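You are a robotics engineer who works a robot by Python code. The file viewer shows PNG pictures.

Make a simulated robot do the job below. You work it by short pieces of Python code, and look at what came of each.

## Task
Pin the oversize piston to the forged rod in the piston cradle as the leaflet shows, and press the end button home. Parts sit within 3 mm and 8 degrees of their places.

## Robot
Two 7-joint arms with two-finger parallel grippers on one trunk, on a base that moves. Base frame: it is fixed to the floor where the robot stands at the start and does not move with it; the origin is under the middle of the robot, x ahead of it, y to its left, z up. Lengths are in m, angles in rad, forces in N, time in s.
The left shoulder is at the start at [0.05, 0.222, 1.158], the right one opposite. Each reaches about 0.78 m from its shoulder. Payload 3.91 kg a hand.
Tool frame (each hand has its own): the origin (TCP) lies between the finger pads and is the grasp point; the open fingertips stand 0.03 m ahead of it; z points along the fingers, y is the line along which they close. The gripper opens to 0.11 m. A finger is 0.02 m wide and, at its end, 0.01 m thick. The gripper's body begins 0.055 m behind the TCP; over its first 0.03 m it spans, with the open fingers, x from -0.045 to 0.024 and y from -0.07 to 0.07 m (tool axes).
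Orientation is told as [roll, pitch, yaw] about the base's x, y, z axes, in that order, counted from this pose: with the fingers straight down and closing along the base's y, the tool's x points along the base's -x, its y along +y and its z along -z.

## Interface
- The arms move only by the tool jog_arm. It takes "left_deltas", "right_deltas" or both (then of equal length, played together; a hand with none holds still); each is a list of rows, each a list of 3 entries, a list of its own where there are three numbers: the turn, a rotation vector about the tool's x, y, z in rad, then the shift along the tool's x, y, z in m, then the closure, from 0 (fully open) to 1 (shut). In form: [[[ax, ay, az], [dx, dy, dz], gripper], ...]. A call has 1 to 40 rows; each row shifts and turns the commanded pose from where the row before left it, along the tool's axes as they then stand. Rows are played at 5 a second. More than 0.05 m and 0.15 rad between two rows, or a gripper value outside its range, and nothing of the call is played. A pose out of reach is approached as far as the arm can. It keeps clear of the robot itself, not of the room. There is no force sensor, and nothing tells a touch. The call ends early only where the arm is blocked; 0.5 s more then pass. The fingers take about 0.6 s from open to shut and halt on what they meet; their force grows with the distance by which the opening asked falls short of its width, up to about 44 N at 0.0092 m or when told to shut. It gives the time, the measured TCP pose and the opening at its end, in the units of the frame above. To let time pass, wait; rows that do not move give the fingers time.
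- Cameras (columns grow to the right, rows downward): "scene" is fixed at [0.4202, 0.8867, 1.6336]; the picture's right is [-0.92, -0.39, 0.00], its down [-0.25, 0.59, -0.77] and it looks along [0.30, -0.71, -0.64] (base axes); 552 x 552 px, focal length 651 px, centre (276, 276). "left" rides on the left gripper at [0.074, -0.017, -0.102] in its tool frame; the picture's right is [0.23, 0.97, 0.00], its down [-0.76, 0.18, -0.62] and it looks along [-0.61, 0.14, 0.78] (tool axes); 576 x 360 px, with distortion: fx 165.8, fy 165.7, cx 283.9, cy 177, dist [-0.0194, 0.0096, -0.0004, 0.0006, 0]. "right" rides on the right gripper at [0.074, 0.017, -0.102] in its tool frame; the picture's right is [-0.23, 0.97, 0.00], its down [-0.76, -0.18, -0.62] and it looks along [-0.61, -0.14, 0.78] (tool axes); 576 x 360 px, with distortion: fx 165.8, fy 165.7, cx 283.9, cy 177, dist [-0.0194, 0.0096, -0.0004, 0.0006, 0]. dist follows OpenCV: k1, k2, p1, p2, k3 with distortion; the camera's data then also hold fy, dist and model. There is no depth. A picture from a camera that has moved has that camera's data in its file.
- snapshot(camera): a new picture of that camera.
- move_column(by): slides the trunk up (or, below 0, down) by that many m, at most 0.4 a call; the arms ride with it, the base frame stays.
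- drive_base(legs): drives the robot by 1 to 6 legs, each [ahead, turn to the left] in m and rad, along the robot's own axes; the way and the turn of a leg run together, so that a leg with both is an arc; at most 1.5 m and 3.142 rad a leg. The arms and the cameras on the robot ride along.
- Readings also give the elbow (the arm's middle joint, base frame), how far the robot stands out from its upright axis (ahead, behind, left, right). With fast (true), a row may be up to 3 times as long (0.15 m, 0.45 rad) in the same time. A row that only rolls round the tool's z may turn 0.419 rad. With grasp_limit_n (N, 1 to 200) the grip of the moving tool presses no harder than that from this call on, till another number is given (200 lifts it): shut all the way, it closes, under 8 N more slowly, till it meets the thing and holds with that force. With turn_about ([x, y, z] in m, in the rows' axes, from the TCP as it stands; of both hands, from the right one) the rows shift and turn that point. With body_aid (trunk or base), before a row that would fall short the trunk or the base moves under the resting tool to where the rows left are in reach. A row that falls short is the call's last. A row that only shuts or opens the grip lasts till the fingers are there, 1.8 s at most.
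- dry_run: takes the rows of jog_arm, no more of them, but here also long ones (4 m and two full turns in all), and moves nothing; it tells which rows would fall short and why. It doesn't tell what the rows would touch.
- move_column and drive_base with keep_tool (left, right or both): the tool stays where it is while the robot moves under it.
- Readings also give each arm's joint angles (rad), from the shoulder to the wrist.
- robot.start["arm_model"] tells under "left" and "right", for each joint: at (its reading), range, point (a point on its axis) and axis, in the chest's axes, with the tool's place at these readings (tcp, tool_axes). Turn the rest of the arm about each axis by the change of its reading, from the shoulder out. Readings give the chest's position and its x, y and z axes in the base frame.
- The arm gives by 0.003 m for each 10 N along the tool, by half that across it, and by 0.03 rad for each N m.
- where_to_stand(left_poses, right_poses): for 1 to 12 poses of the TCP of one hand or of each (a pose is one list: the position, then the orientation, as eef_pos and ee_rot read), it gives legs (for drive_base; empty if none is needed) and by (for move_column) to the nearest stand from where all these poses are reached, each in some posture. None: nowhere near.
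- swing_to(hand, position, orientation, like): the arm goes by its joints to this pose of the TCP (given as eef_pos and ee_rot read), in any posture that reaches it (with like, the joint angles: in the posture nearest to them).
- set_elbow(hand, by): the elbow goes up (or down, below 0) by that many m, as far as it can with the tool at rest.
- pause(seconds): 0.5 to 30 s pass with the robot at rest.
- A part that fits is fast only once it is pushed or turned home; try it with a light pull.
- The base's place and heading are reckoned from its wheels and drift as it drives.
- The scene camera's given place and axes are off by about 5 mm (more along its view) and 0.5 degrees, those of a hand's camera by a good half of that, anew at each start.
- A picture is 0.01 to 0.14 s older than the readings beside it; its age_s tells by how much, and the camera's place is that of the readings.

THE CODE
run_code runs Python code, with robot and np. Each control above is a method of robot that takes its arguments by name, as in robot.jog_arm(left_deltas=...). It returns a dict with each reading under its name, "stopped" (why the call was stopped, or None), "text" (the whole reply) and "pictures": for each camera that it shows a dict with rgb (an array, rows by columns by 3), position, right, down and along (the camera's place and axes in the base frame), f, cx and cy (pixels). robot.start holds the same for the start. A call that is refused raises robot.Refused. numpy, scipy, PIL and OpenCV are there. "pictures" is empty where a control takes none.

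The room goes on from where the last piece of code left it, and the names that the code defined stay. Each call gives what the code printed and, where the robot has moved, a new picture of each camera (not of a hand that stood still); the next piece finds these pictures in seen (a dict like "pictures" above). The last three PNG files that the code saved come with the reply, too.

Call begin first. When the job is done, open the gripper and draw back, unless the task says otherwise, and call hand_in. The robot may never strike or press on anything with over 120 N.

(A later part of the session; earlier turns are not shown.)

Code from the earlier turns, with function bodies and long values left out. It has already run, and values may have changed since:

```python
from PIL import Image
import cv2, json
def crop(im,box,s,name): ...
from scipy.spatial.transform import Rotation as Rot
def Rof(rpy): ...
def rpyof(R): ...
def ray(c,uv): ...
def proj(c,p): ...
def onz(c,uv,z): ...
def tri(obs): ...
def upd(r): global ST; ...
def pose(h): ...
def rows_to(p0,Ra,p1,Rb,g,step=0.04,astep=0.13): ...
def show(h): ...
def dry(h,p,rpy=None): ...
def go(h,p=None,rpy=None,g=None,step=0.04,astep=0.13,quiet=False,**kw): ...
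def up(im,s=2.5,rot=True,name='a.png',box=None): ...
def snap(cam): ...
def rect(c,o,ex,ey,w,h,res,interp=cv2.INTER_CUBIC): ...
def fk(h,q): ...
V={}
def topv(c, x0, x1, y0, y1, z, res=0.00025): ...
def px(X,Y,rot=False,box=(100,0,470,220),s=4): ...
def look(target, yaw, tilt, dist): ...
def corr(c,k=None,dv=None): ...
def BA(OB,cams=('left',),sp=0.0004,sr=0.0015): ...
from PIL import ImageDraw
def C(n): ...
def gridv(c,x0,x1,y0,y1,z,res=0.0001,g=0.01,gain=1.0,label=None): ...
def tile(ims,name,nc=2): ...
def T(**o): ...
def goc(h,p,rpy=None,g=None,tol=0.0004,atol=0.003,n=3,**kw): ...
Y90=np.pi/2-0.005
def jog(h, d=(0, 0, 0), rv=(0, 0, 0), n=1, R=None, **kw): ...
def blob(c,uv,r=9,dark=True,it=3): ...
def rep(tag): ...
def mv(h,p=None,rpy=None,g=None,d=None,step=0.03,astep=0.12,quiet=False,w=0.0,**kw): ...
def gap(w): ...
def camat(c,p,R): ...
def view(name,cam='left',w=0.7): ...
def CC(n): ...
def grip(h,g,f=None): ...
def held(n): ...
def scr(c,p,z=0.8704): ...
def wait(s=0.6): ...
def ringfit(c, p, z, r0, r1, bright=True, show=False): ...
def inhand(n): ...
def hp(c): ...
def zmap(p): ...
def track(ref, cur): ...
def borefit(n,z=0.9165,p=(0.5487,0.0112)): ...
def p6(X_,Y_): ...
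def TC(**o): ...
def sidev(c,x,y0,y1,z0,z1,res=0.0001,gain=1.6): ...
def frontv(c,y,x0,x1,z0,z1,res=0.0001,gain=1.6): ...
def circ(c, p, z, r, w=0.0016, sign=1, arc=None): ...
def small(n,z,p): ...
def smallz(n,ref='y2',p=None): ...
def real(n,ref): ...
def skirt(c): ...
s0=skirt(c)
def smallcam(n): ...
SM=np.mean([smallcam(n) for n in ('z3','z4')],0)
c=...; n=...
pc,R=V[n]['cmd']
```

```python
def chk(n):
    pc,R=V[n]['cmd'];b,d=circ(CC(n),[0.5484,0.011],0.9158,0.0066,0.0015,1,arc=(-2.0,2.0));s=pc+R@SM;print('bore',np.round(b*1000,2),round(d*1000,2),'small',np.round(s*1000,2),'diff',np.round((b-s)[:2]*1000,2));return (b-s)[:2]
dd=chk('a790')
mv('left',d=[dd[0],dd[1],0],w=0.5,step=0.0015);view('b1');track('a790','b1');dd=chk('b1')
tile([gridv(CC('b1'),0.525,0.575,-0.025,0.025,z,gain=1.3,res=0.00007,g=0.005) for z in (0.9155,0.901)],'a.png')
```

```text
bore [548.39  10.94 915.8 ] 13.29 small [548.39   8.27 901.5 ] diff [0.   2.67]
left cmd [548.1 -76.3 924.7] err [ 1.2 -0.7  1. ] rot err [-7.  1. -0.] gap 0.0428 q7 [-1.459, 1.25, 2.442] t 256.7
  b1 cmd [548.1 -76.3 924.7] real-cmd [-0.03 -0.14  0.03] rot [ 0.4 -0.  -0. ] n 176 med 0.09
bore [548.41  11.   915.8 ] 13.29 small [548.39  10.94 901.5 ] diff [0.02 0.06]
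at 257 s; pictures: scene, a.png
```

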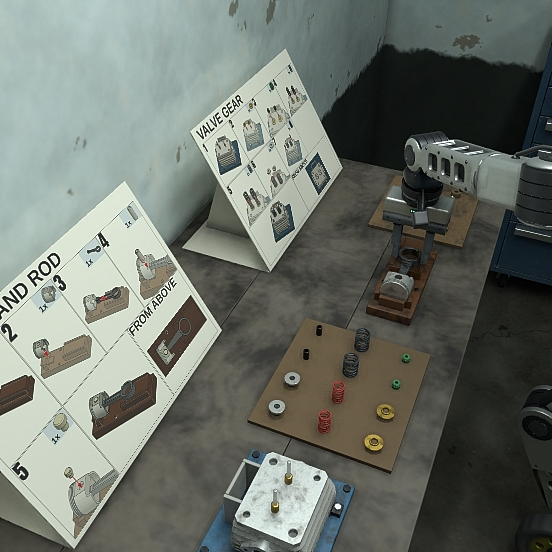

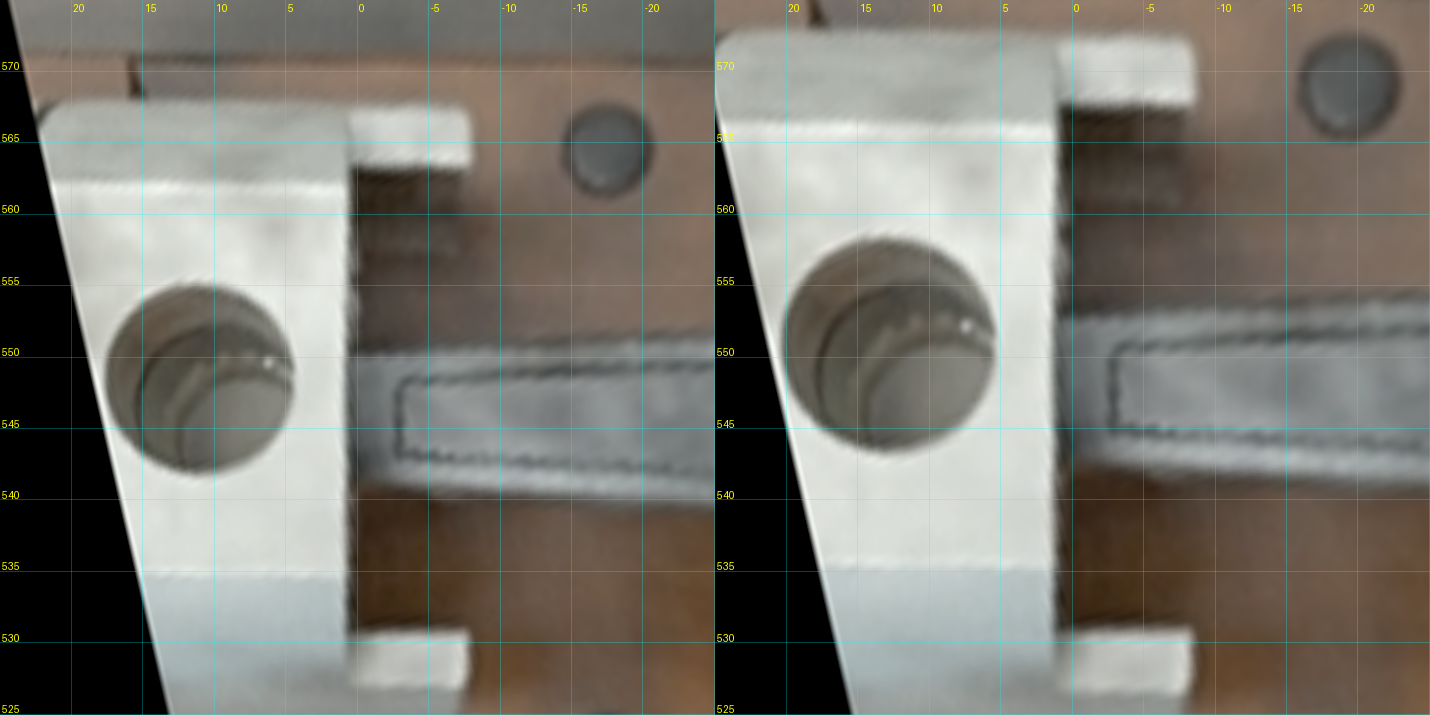

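```python
grip('left',gap(0.049));grip('left',gap(0.06));view('b2')
mv('left',d=[0,0,0.012],step=0.004,quiet=True)
mv('left',[0.5659,-0.063,0.94],step=0.01,w=0.5);view('b3');print(CC('b3')['position'])
tile([gridv(CC('b2'),0.525,0.575,-0.025,0.025,0.9155,gain=1.3,res=0.00007,g=0.005),gridv(CC('b3'),0.535,0.563,-0.003,0.025,0.9155,gain=1.5,res=0.00004,g=0.005)],'a.png')
```

```text
gap 0.0486 [ 0.4 -2.3  1.3]
gap 0.0597 [ 0.4 -2.3  1.3]
left cmd [565.9 -63.  940. ] err [ 1.1 -0.4  1.4] rot err [-7.  1. -0.] gap 0.0597 q7 [-1.422, 1.297, 2.36] t 263.9
[0.5477 0.0102 1.043 ]
at 265 s; pictures: scene, left, a.png
```

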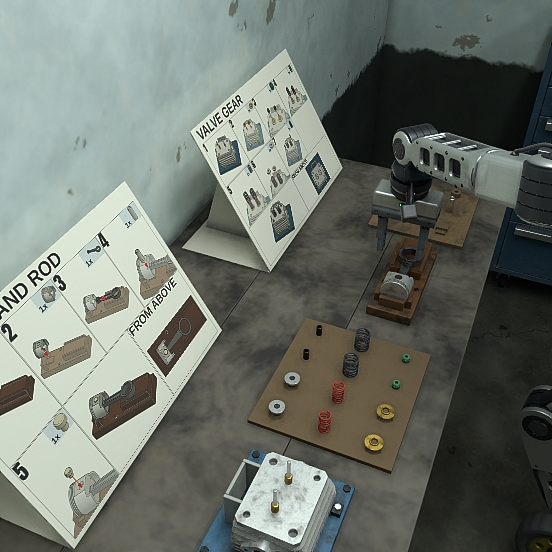

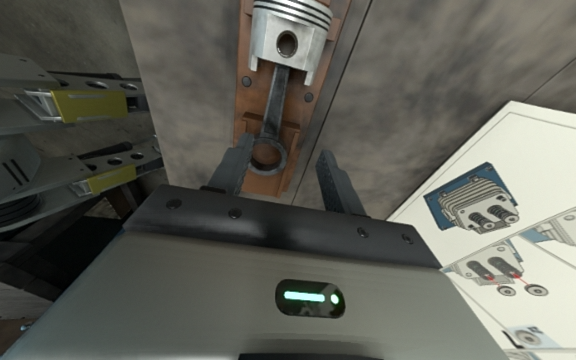

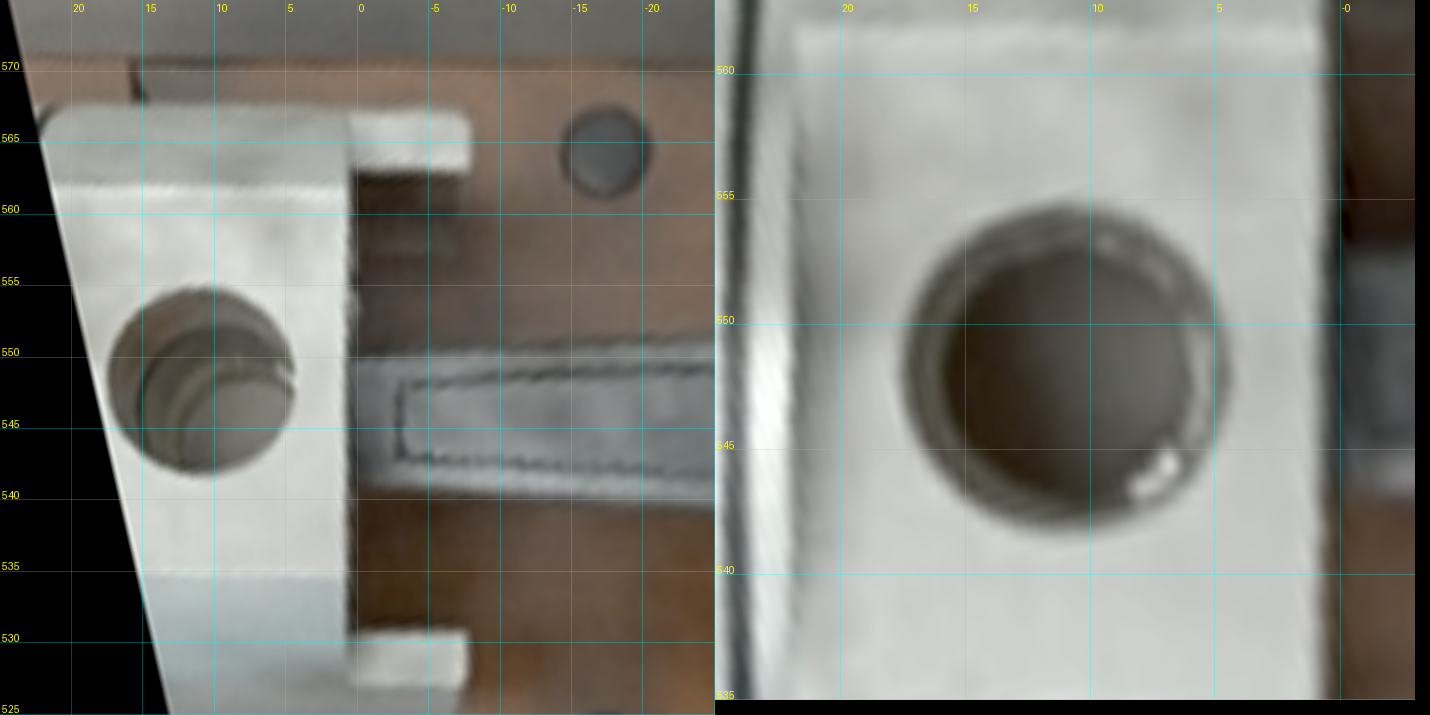

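```python
mv('left',d=[0,0,0.02],quiet=True)
dry('left',[0.5172,-0.3205,0.96])
mv('left',[0.5172,-0.3205,0.96],g=gap(0.04),w=0.5);view('n1')
mv('left',[0.5172,-0.3205,0.93],step=0.01,w=0.5);view('n2')
up(V['n2']['rgb'],box=(220,60,400,200),s=7,name='a.png',rot=False)
tile([gridv(CC(n),0.497,0.537,-0.335,-0.295,0.8891,gain=1.3,res=0.00006,g=0.005) for n in ('n1','n2')],'b.png')
```

```text
every row is in reach
left cmd [ 517.2 -320.5  960. ] err [ 0.1 -0.9  1.1] rot err [-6. -1. -0.] gap 0.0398 q7 [-1.307, 1.262, 2.923] t 268.1
left cmd [ 517.2 -320.5  930. ] err [ 0.5 -1.7  0.4] rot err [-4. -1. -0.] gap 0.0398 q7 [-1.354, 1.211, 2.934] t 270.2
at 271 s; pictures: scene, left, a.png, b.png
```

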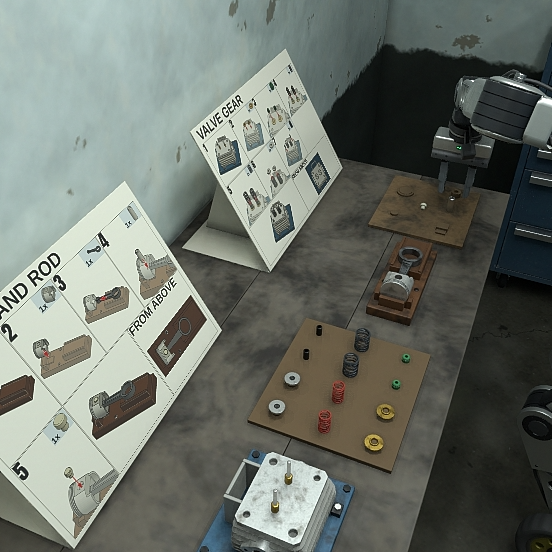

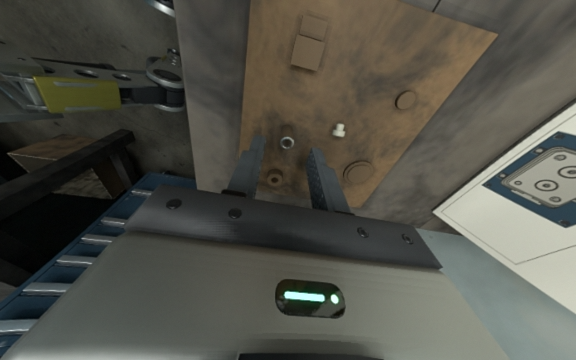

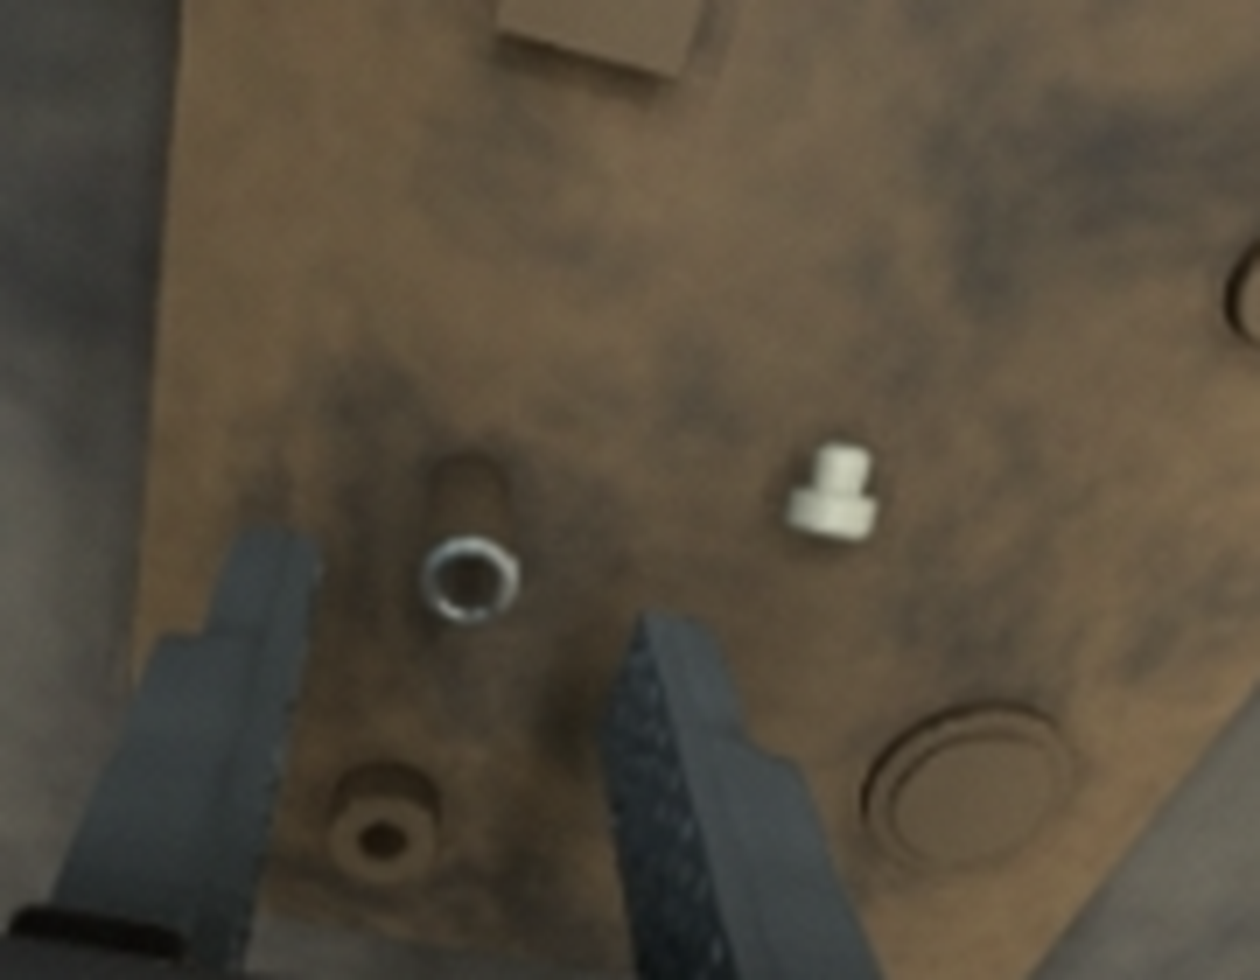

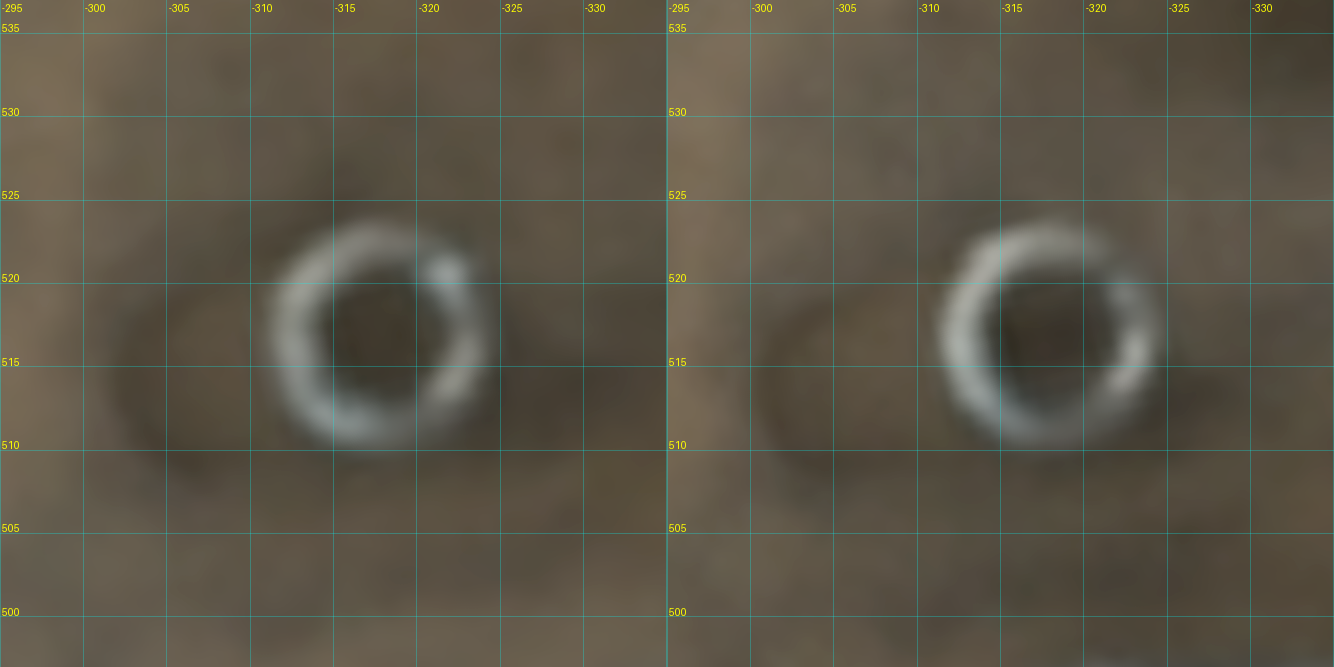

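```python
mv('left',d=[0,0,0.04],quiet=True)
mv('left',[0.53,-0.2,0.985],[0,0,3.0],quiet=True)
mv('left',[0.531,0.085,0.975],[0,0,Y90],quiet=True,w=0.5)
mv('left',[0.531,0.085,0.965],step=0.005,w=0.5);view('o1');print(CC('o1')['position'])
print(circ(CC('o1'),[0.549,0.011],0.9158,0.0066,0.0015,1))
mv('left',[0.549,0.010,0.975],w=0.5,quiet=True);mv('left',[0.549,0.010,0.965],step=0.005,w=0.5);view('o2')
print(circ(CC('o2'),[0.549,0.011],0.9158,0.0066,0.0015,1))
mv('left',[0.4995,-0.245,0.965],w=0.5,quiet=True);mv('left',[0.4995,-0.245,0.9385],step=0.005,w=0.5);view('o3');print(CC('o3')['position'])
print(ringfit(CC('o3'),[0.5175,-0.319],0.8891,0.004,0.0062))
mv('left',[0.5175,-0.320,0.9485],w=0.5,quiet=True);mv('left',[0.5175,-0.320,0.9385],step=0.005,w=0.5);view('o4')
print(ringfit(CC('o4'),[0.5175,-0.319],0.8891,0.004,0.0062))
tile([gridv(CC(n),0.535,0.563,-0.003,0.025,0.9158,gain=1.3,res=0.00005,g=0.005,label=n) for n in ('o1','o2')]+[gridv(CC(n),0.503,0.531,-0.333,-0.305,0.8891,gain=1.3,res=0.00005,g=0.005,label=n) for n in ('o3','o4')],'a.png')
```

```text
left cmd [531.  85. 965.] err [-1.2 -0.9 -0.7] rot err [ 1. -2.  0.] gap 0.0398 q7 [-1.55, 1.529, -1.141] t 280.1
[0.5492 0.0118 1.068 ]
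(array([0.5495, 0.0108, 0.9158]), np.float64(0.013106014824505864))
left cmd [549.  10. 965.] err [ 0.  -0.1  1.4] rot err [ 1. -2.  0.] gap 0.0398 q7 [-1.522, 1.484, -0.935] t 283.7
(array([0.5492, 0.0109, 0.9158]), np.float64(0.01279193360205607))
left cmd [ 499.5 -245.   938.5] err [-0.6 -0.9  1.7] rot err [ 1. -2.  0.] gap 0.0398 q7 [-1.52, 1.367, -0.199] t 289.3
[ 0.5177 -0.3182  1.0415]
(array([ 0.5177, -0.3174,  0.8891]), 0.83)
left cmd [ 517.5 -320.   938.5] err [-0.7 -0.9  2.6] rot err [ 1. -2.  0.] gap 0.0398 q7 [-1.473, 1.368, -0.188] t 292.9
(array([ 0.5176, -0.3175,  0.8891]), 0.9)
at 294 s; pictures: scene, left, a.png
```

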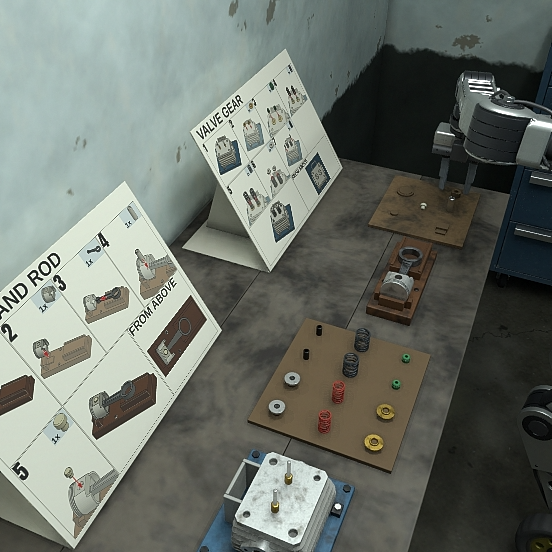

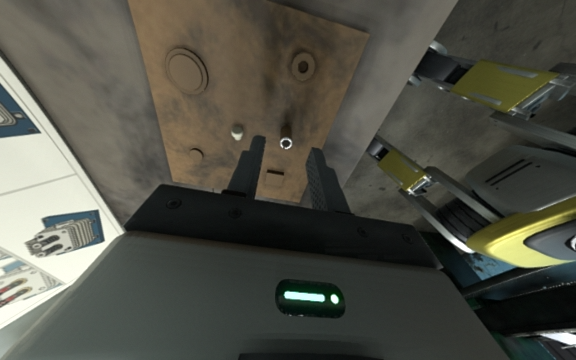

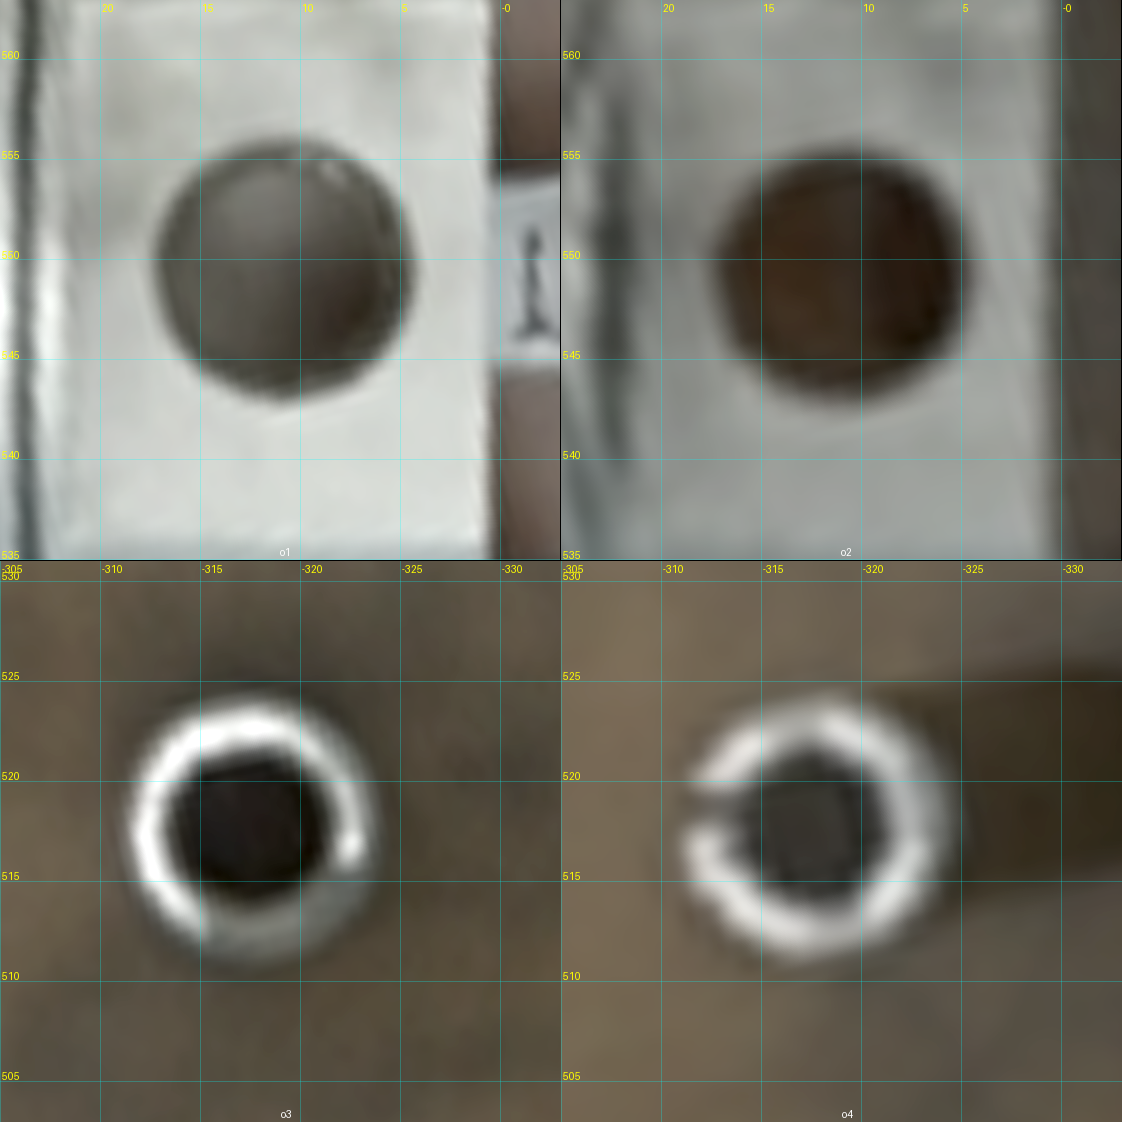

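```python
mv('left',[0.5176,-0.319,0.922],step=0.005,w=0.5,g=gap(0.03))
mv('left',[0.5176,-0.319,0.9085],step=0.004,w=0.5);view('g1');track('o4','g1')
print(ringfit(CC('g1'),[0.5175,-0.318],0.8891,0.004,0.0062))
grip('left',1.0,15);view('g2');track('g1','g2')
mv('left',d=[0,0,0.012],step=0.003,quiet=True);mv('left',d=[0,0,0.05],step=0.015,w=0.5);view('g3')
def cr(n,box=(255,110,325,190),s=7,gain=1.4):
    im=np.clip(255*(V[n]['rgb']/255.)**(1/gain),0,255).astype(np.uint8);I=Image.fromarray(im).crop(box);I=I.resize((I.width*s,I.height*s),Image.BICUBIC);ImageDraw.Draw(I).text((3,3),n,fill=(255,255,0));return I
tile([cr(n) for n in ('g1','g2','g3')],'a.png',3)
```

```text
left cmd [ 517.6 -319.   922. ] err [-0.8 -2.3  1.2] rot err [ 1. -2.  0.] gap 0.0298 q7 [-1.501, 1.34, -0.185] t 295.2
left cmd [ 517.6 -319.   908.5] err [ 0.9 -2.2  1.9] rot err [ 1. -2.  0.] gap 0.0298 q7 [-1.522, 1.319, -0.183] t 297.0
  g1 cmd [ 517.6 -319.   908.5] real-cmd [-0.52 -0.45 -0.15] rot [-0.5 -2.   0.3] n 176 med 0.41
(array([ 0.5177, -0.3169,  0.8891]), 0.87)
gap 0.0121 [ 1.  -2.2  1.9]
  g2 cmd [ 517.6 -319.   908.5] real-cmd [ 0.05  0.03 -0.23] rot [ 0.2 -0.8  0.2] n 220 med 0.12
left cmd [ 517.6 -319.   970.5] err [-0.3 -1.1  1.7] rot err [ 1. -2.  0.] gap 0.0121 q7 [-1.431, 1.429, -0.192] t 304.0
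at 305 s; pictures: scene, left, a.png
```

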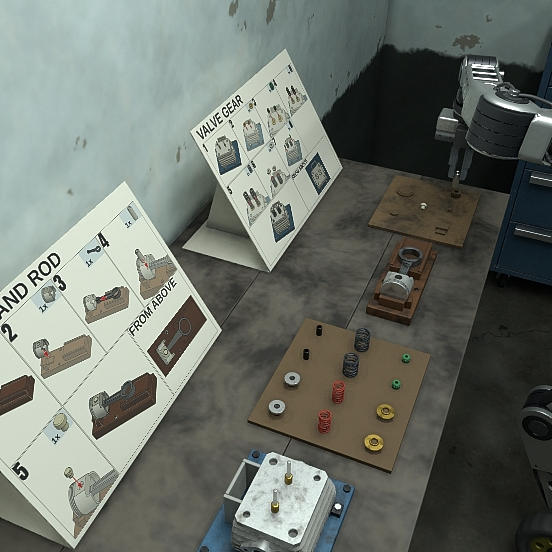

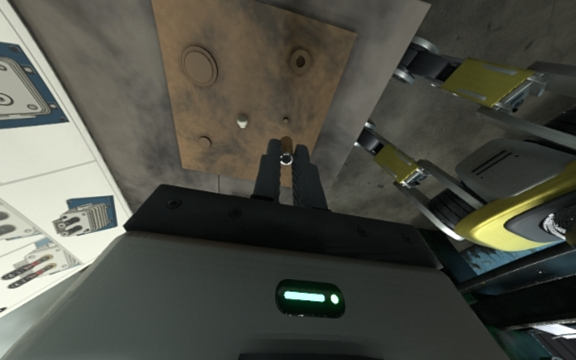

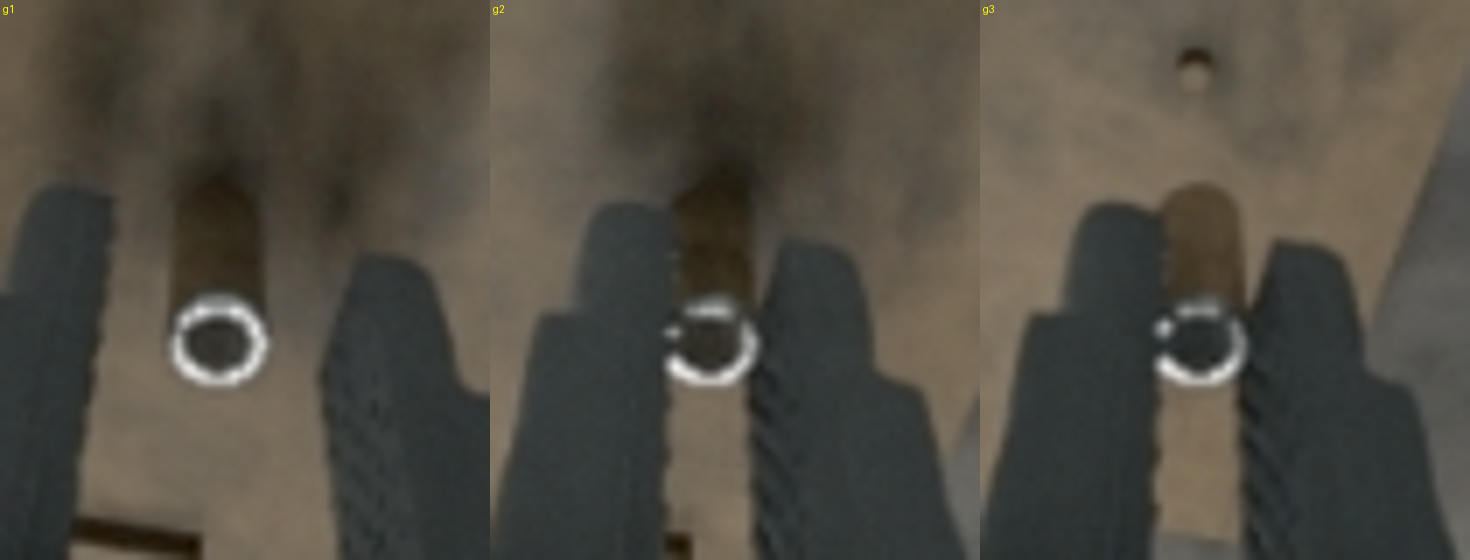

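```python
mv('left',d=[0,0,0.02],quiet=True)
mv('left',[0.5492,0.0088,0.9905],step=0.025,w=0.5)
mv('left',[0.5492,0.0088,0.980],step=0.004,w=0.5);view('h1')
print(circ(CC('h1'),[0.549,0.011],0.9158,0.0066,0.0015,1,arc=(-1.8,1.8)))
mv('left',[0.5492,0.0088,0.971],step=0.003,w=0.5);view('h2');track('h1','h2')
def overlay(n,circles,box=(265,112,305,162),s=16,gain=1.4):
    I=cr(n,box,s,gain);d=ImageDraw.Draw(I);c=CC(n)
    for p,r,col in circles:
        a=np.linspace(0,2*np.pi,40);uv=proj(c,np.array(p)+np.c_[r*np.cos(a),r*np.sin(a),0*a]);uv=(uv+0.5-box[:2])*s
        for q in uv:d.ellipse([q[0]-1,q[1]-1,q[0]+1,q[1]+1],fill=col)
    return I
def ovp(n):
    p=V[n]['cmd'][0];return overlay(n,[(p+[0.0001,0.0021,-0.0194],0.00635,'red'),(p+[0.0001,0.0021,-0.0515],0.00635,'red'),([0.5493,0.01085,0.9158],0.0066,'cyan')],box=(265,118,305,168))
tile([ovp('h1'),ovp('h2')],'a.png')
```

```text
left cmd [549.2   8.8 990.5] err [-1.2 -1.2  1.3] rot err [ 1. -2.  0.] gap 0.0121 q7 [-1.513, 1.567, -0.929] t 309.0
left cmd [549.2   8.8 980. ] err [-1.6 -1.9  0.5] rot err [ 1. -2.  0.] gap 0.0121 q7 [-1.524, 1.539, -0.927] t 310.3
(array([0.5511, 0.0116, 0.9158]), np.float64(0.013210239984900514))
left cmd [549.2   8.8 971. ] err [ 0.2 -2.5  1.2] rot err [ 1. -2.  0.] gap 0.0121 q7 [-1.532, 1.515, -0.929] t 312.6
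  h2 cmd [549.2   8.8 971. ] real-cmd [ 1.33 -0.5  -0.38] rot [ 1.7 -0.2 -0.1] n 144 med 0.14
at 313 s; pictures: scene, left, a.png
```

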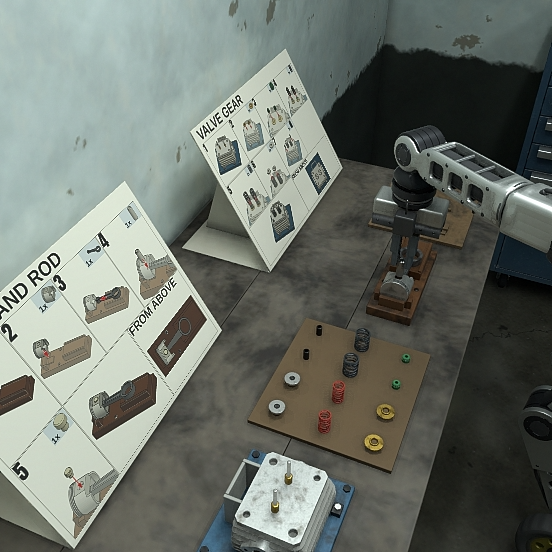

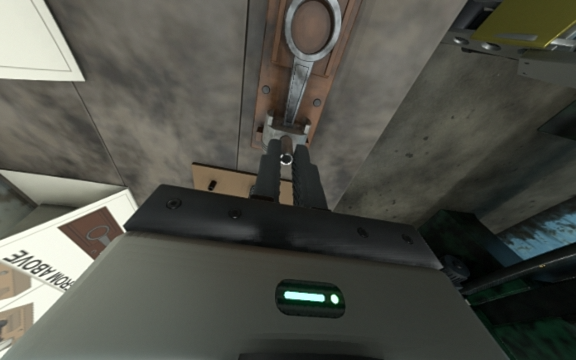

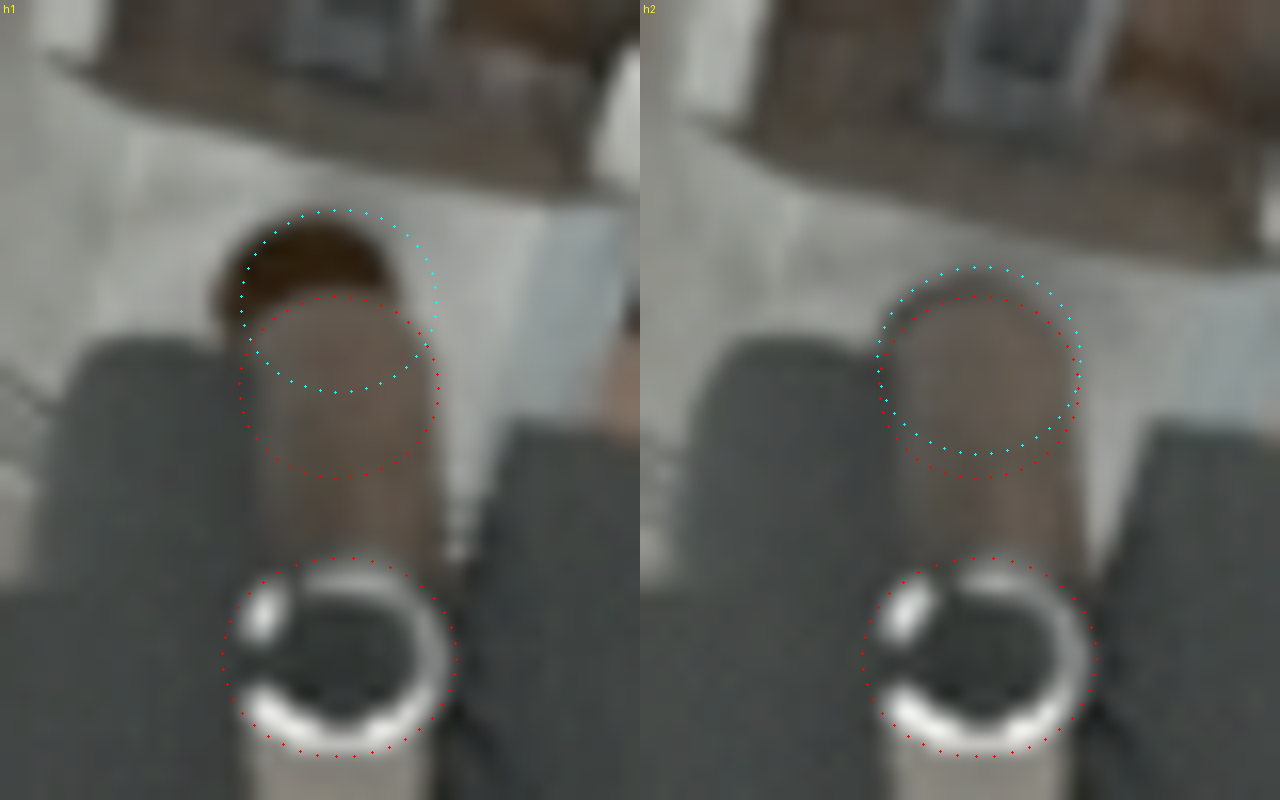

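```python
BORE=np.array([0.5492,0.0109,0.9158]);PB=np.array([0.0001,0.0021,-0.052])
def pinerr(n,off=None,refs=('o2','h1')):
    off=PB if off is None else off;out=[]
    for ref in refs:
        e=track(ref,n);p=V[n]['cmd'][0]+e[:3]+Rot.from_rotvec(e[3:]).apply(off);out.append(BR[ref]-p)
    print('    to go',np.round(np.array(out)*1000,2).tolist());return np.mean(out,0)
BR={'o2':BORE,'h1':np.array([0.5511,0.0116,0.9158])}
dd=pinerr('h2')
mv('left',d=[dd[0],dd[1],-0.0015],step=0.002,w=0.5);view('h3');dd=pinerr('h3')
tile([ovp('h2'),ovp('h3')],'a.png')
```

```text
h2 cmd [549.2   8.8 971. ] real-cmd [-0.77 -1.07  0.06] rot [ 0.3 -0.1  0.2] n 156 med 0.12
  h2 cmd [549.2   8.8 971. ] real-cmd [ 1.33 -0.5  -0.38] rot [ 1.7 -0.2 -0.1] n 144 med 0.14
    to go [[0.67, 1.05, -3.26], [0.46, 1.11, -2.83]]
left cmd [549.8   9.9 969.5] err [ 0.2 -0.8  1.3] rot err [ 1. -2.  0.] gap 0.0121 q7 [-1.534, 1.51, -0.932] t 314.3
  h3 cmd [549.8   9.9 969.5] real-cmd [-0.65 -0.94 -0.37] rot [0.7 0.8 0.1] n 155 med 0.12
  h3 cmd [549.8   9.9 969.5] real-cmd [ 1.37 -0.21 -0.89] rot [ 1.6  0.  -0.7] n 141 med 0.16
    to go [[0.03, -0.18, -1.34], [-0.13, -0.25, -0.82]]
at 315 s; pictures: scene, a.png
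```

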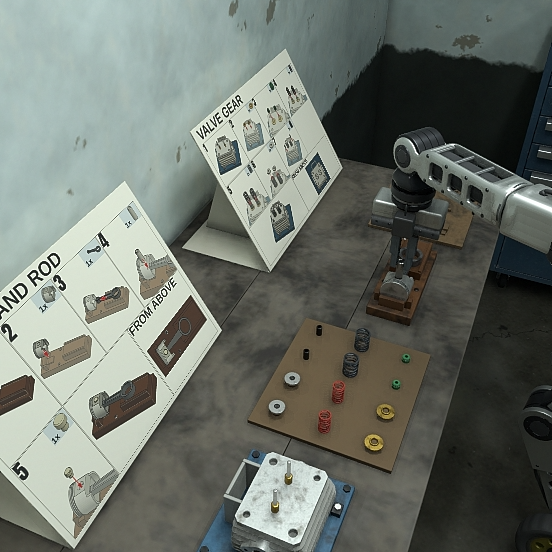

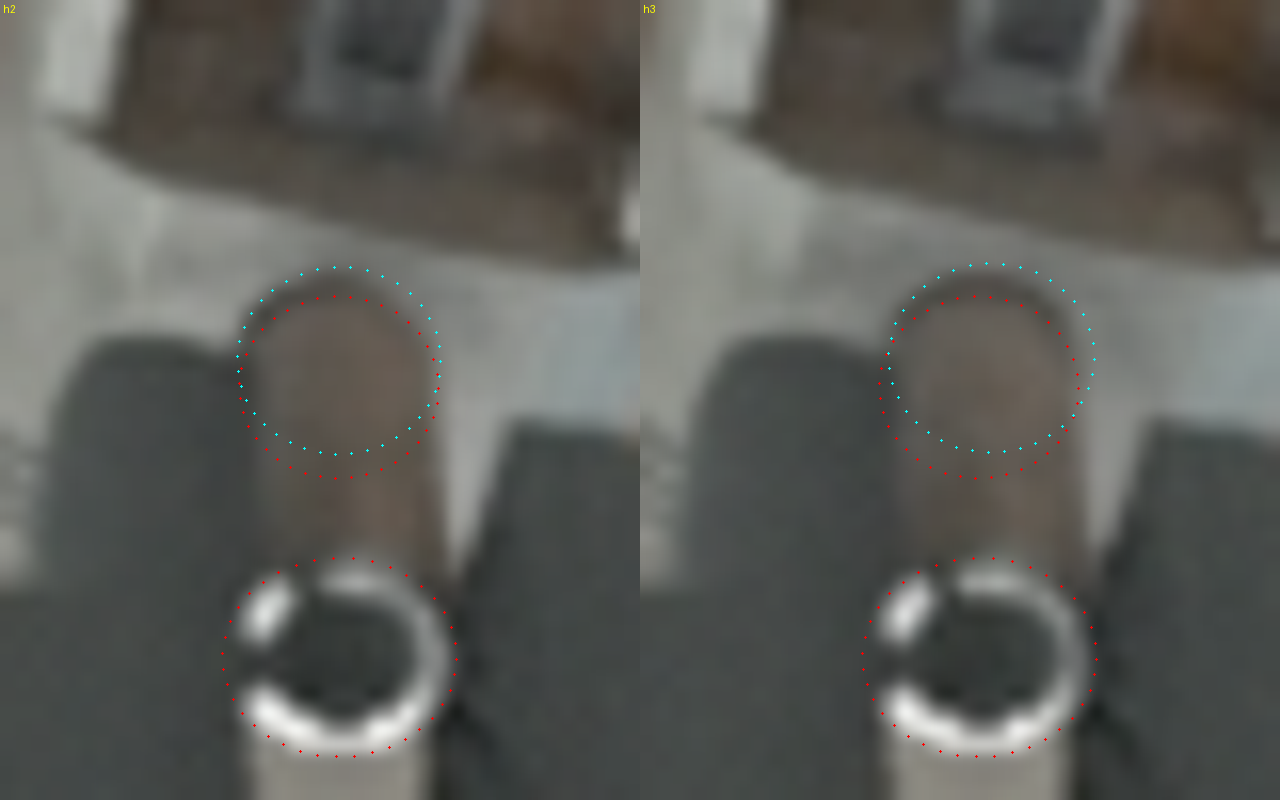

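```python
def pintop(n):
    p=V[n]['cmd'][0];q,s=ringfit(CC(n),p+[0.0001,0.0021,0],p[2]-0.0194,0.004,0.0062);return np.round((q-p)[:2]*1000,1),s
print(pintop('h3'));prev='h3'
for z in (0.968,0.9665,0.965,0.963,0.960):
    mv('left',[0.5498,0.0098,z],step=0.001,w=0.5,quiet=True);n='i%d'%round(z*1e4);view(n);e=track('h3',n);print('   top',pintop(n))
    if e[2]>0.0013:break
tile([ovp('h3'),ovp(n)],'a.png')
```

```text
(array([0. , 2.3]), 0.67)
  i9680 cmd [549.8   9.8 968. ] real-cmd [-0.02  0.15  0.44] rot [-0.5 -0.2  0.3] n 162 med 0.12
   top (array([0. , 2.3]), 0.69)
  i9665 cmd [549.8   9.8 966.5] real-cmd [ 0.13 -0.04  0.42] rot [0.5 0.1 0.1] n 161 med 0.11
   top (array([0. , 2.3]), 0.71)
  i9650 cmd [549.8   9.8 965. ] real-cmd [-0.31 -0.1  -0.05] rot [1.1 0.2 0.2] n 161 med 0.13
   top (array([0. , 2.3]), 0.7)
  i9630 cmd [549.8   9.8 963. ] real-cmd [-0.31 -0.   -0.26] rot [ 1.1 -0.4  0.4] n 161 med 0.14
   top (array([0. , 2.3]), 0.69)
  i9600 cmd [549.8   9.8 960. ] real-cmd [-0.33  0.09  0.31] rot [ 0.3 -1.4 -0. ] n 161 med 0.15
   top (array([0. , 2.4]), 0.65)
at 325 s; pictures: scene, left, a.png
```

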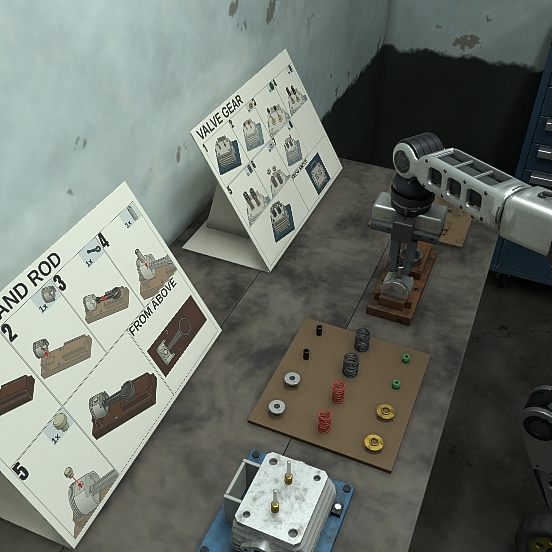

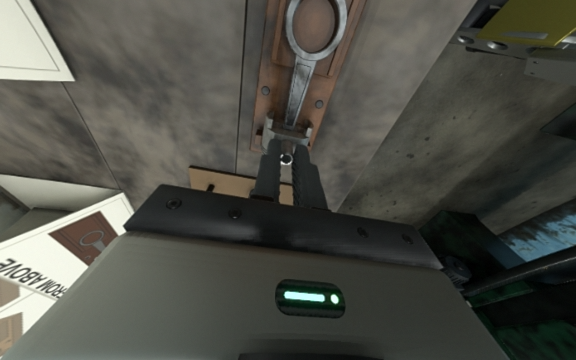

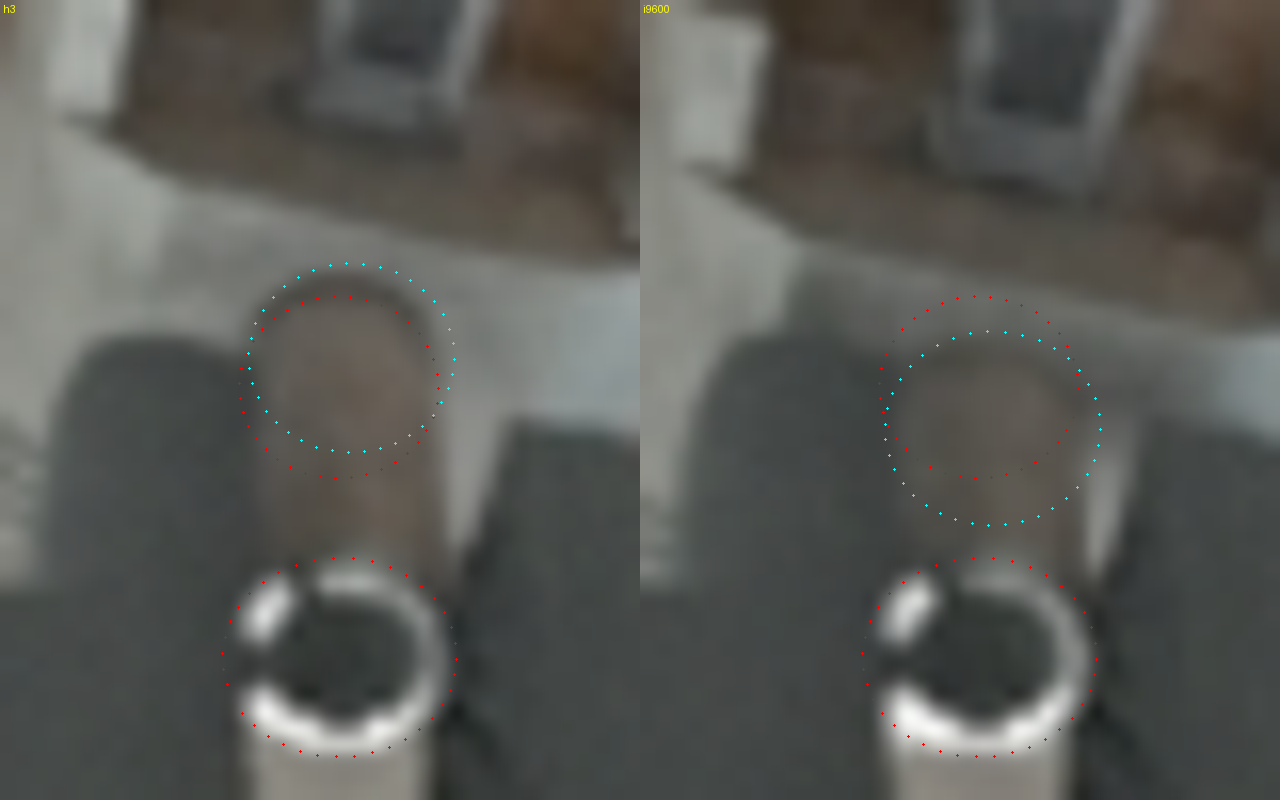

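```python
for z in (0.956,0.954,0.952,0.950,0.9475):
    mv('left',[0.5498,0.0098,z],step=0.001,w=0.5,quiet=True);n='i%d'%round(z*1e4);view(n);e=track('i9600',n);print('   top',pintop(n))
    if e[2]>0.0013:break
tile([cr('i9600',(245,90,335,190),7),cr(n,(245,90,335,190),7)],'a.png')
```

```text
i9560 cmd [549.8   9.8 956. ] real-cmd [-0.32 -0.06 -0.53] rot [ 1.  -0.4  0.1] n 160 med 0.08
   top (array([0. , 2.3]), 0.54)
  i9540 cmd [549.8   9.8 954. ] real-cmd [-0.25 -0.15 -0.96] rot [ 2.3 -0.2 -0.1] n 160 med 0.1
   top (array([0. , 2.4]), 0.58)
  i9520 cmd [549.8   9.8 952. ] real-cmd [-0.25 -0.08 -0.46] rot [ 1.3 -0.5 -0. ] n 159 med 0.12
   top (array([0. , 2.4]), 0.57)
  i9500 cmd [549.8   9.8 950. ] real-cmd [-0.25  0.02 -0.74] rot [ 0.6 -0.7  0.1] n 159 med 0.12
   top (array([0. , 2.4]), 0.6)
  i9475 cmd [549.8   9.8 947.5] real-cmd [-0.29  0.32 -0.73] rot [-0.3 -1.2 -0.3] n 159 med 0.15
   top (array([0. , 2.3]), 0.59)
at 335 s; pictures: scene, left, a.png
```

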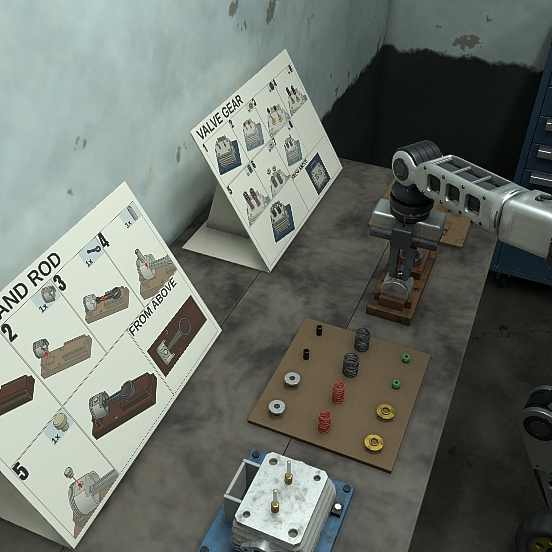

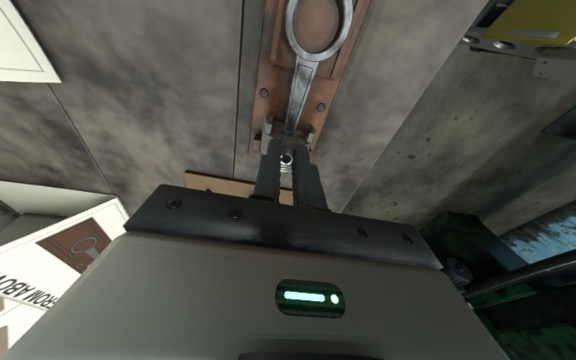

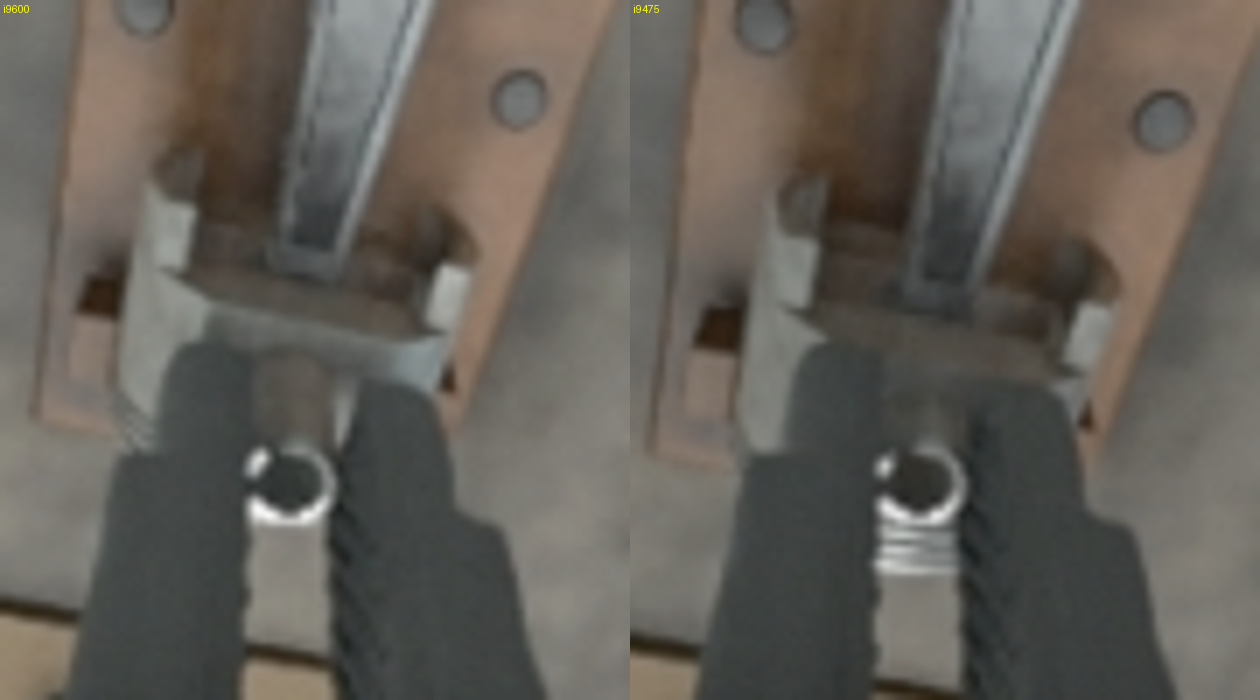

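```python
grip('left',gap(0.02));view('j1');grip('left',gap(0.035))
mv('left',d=[0,0,0.02],step=0.005,w=0.5);view('j2')
mv('left',[0.531,0.06,0.9675],w=0.5);view('j3')
tile([cr('j1',(245,100,335,190),7),cr('j2',(245,100,335,190),7)]+[gridv(CC(n),0.535,0.563,-0.003,0.025,0.9158,gain=1.3,res=0.000045,g=0.005,label=n) for n in ('j2','j3')],'a.png')
```

```text
gap 0.0203 [-0.6 -1.6  0.2]
gap 0.0351 [-0.6 -1.6  0.2]
left cmd [549.8   9.8 967.5] err [-0.6 -2.1  0.3] rot err [ 1. -2.  0.] gap 0.0351 q7 [-1.518, 1.494, -0.932] t 340.9
left cmd [531.   60.  967.5] err [-0.3 -1.4  0.4] rot err [ 1. -2.  0.] gap 0.0351 q7 [-1.546, 1.527, -1.059] t 342.9
at 344 s; pictures: scene, left, a.png
```

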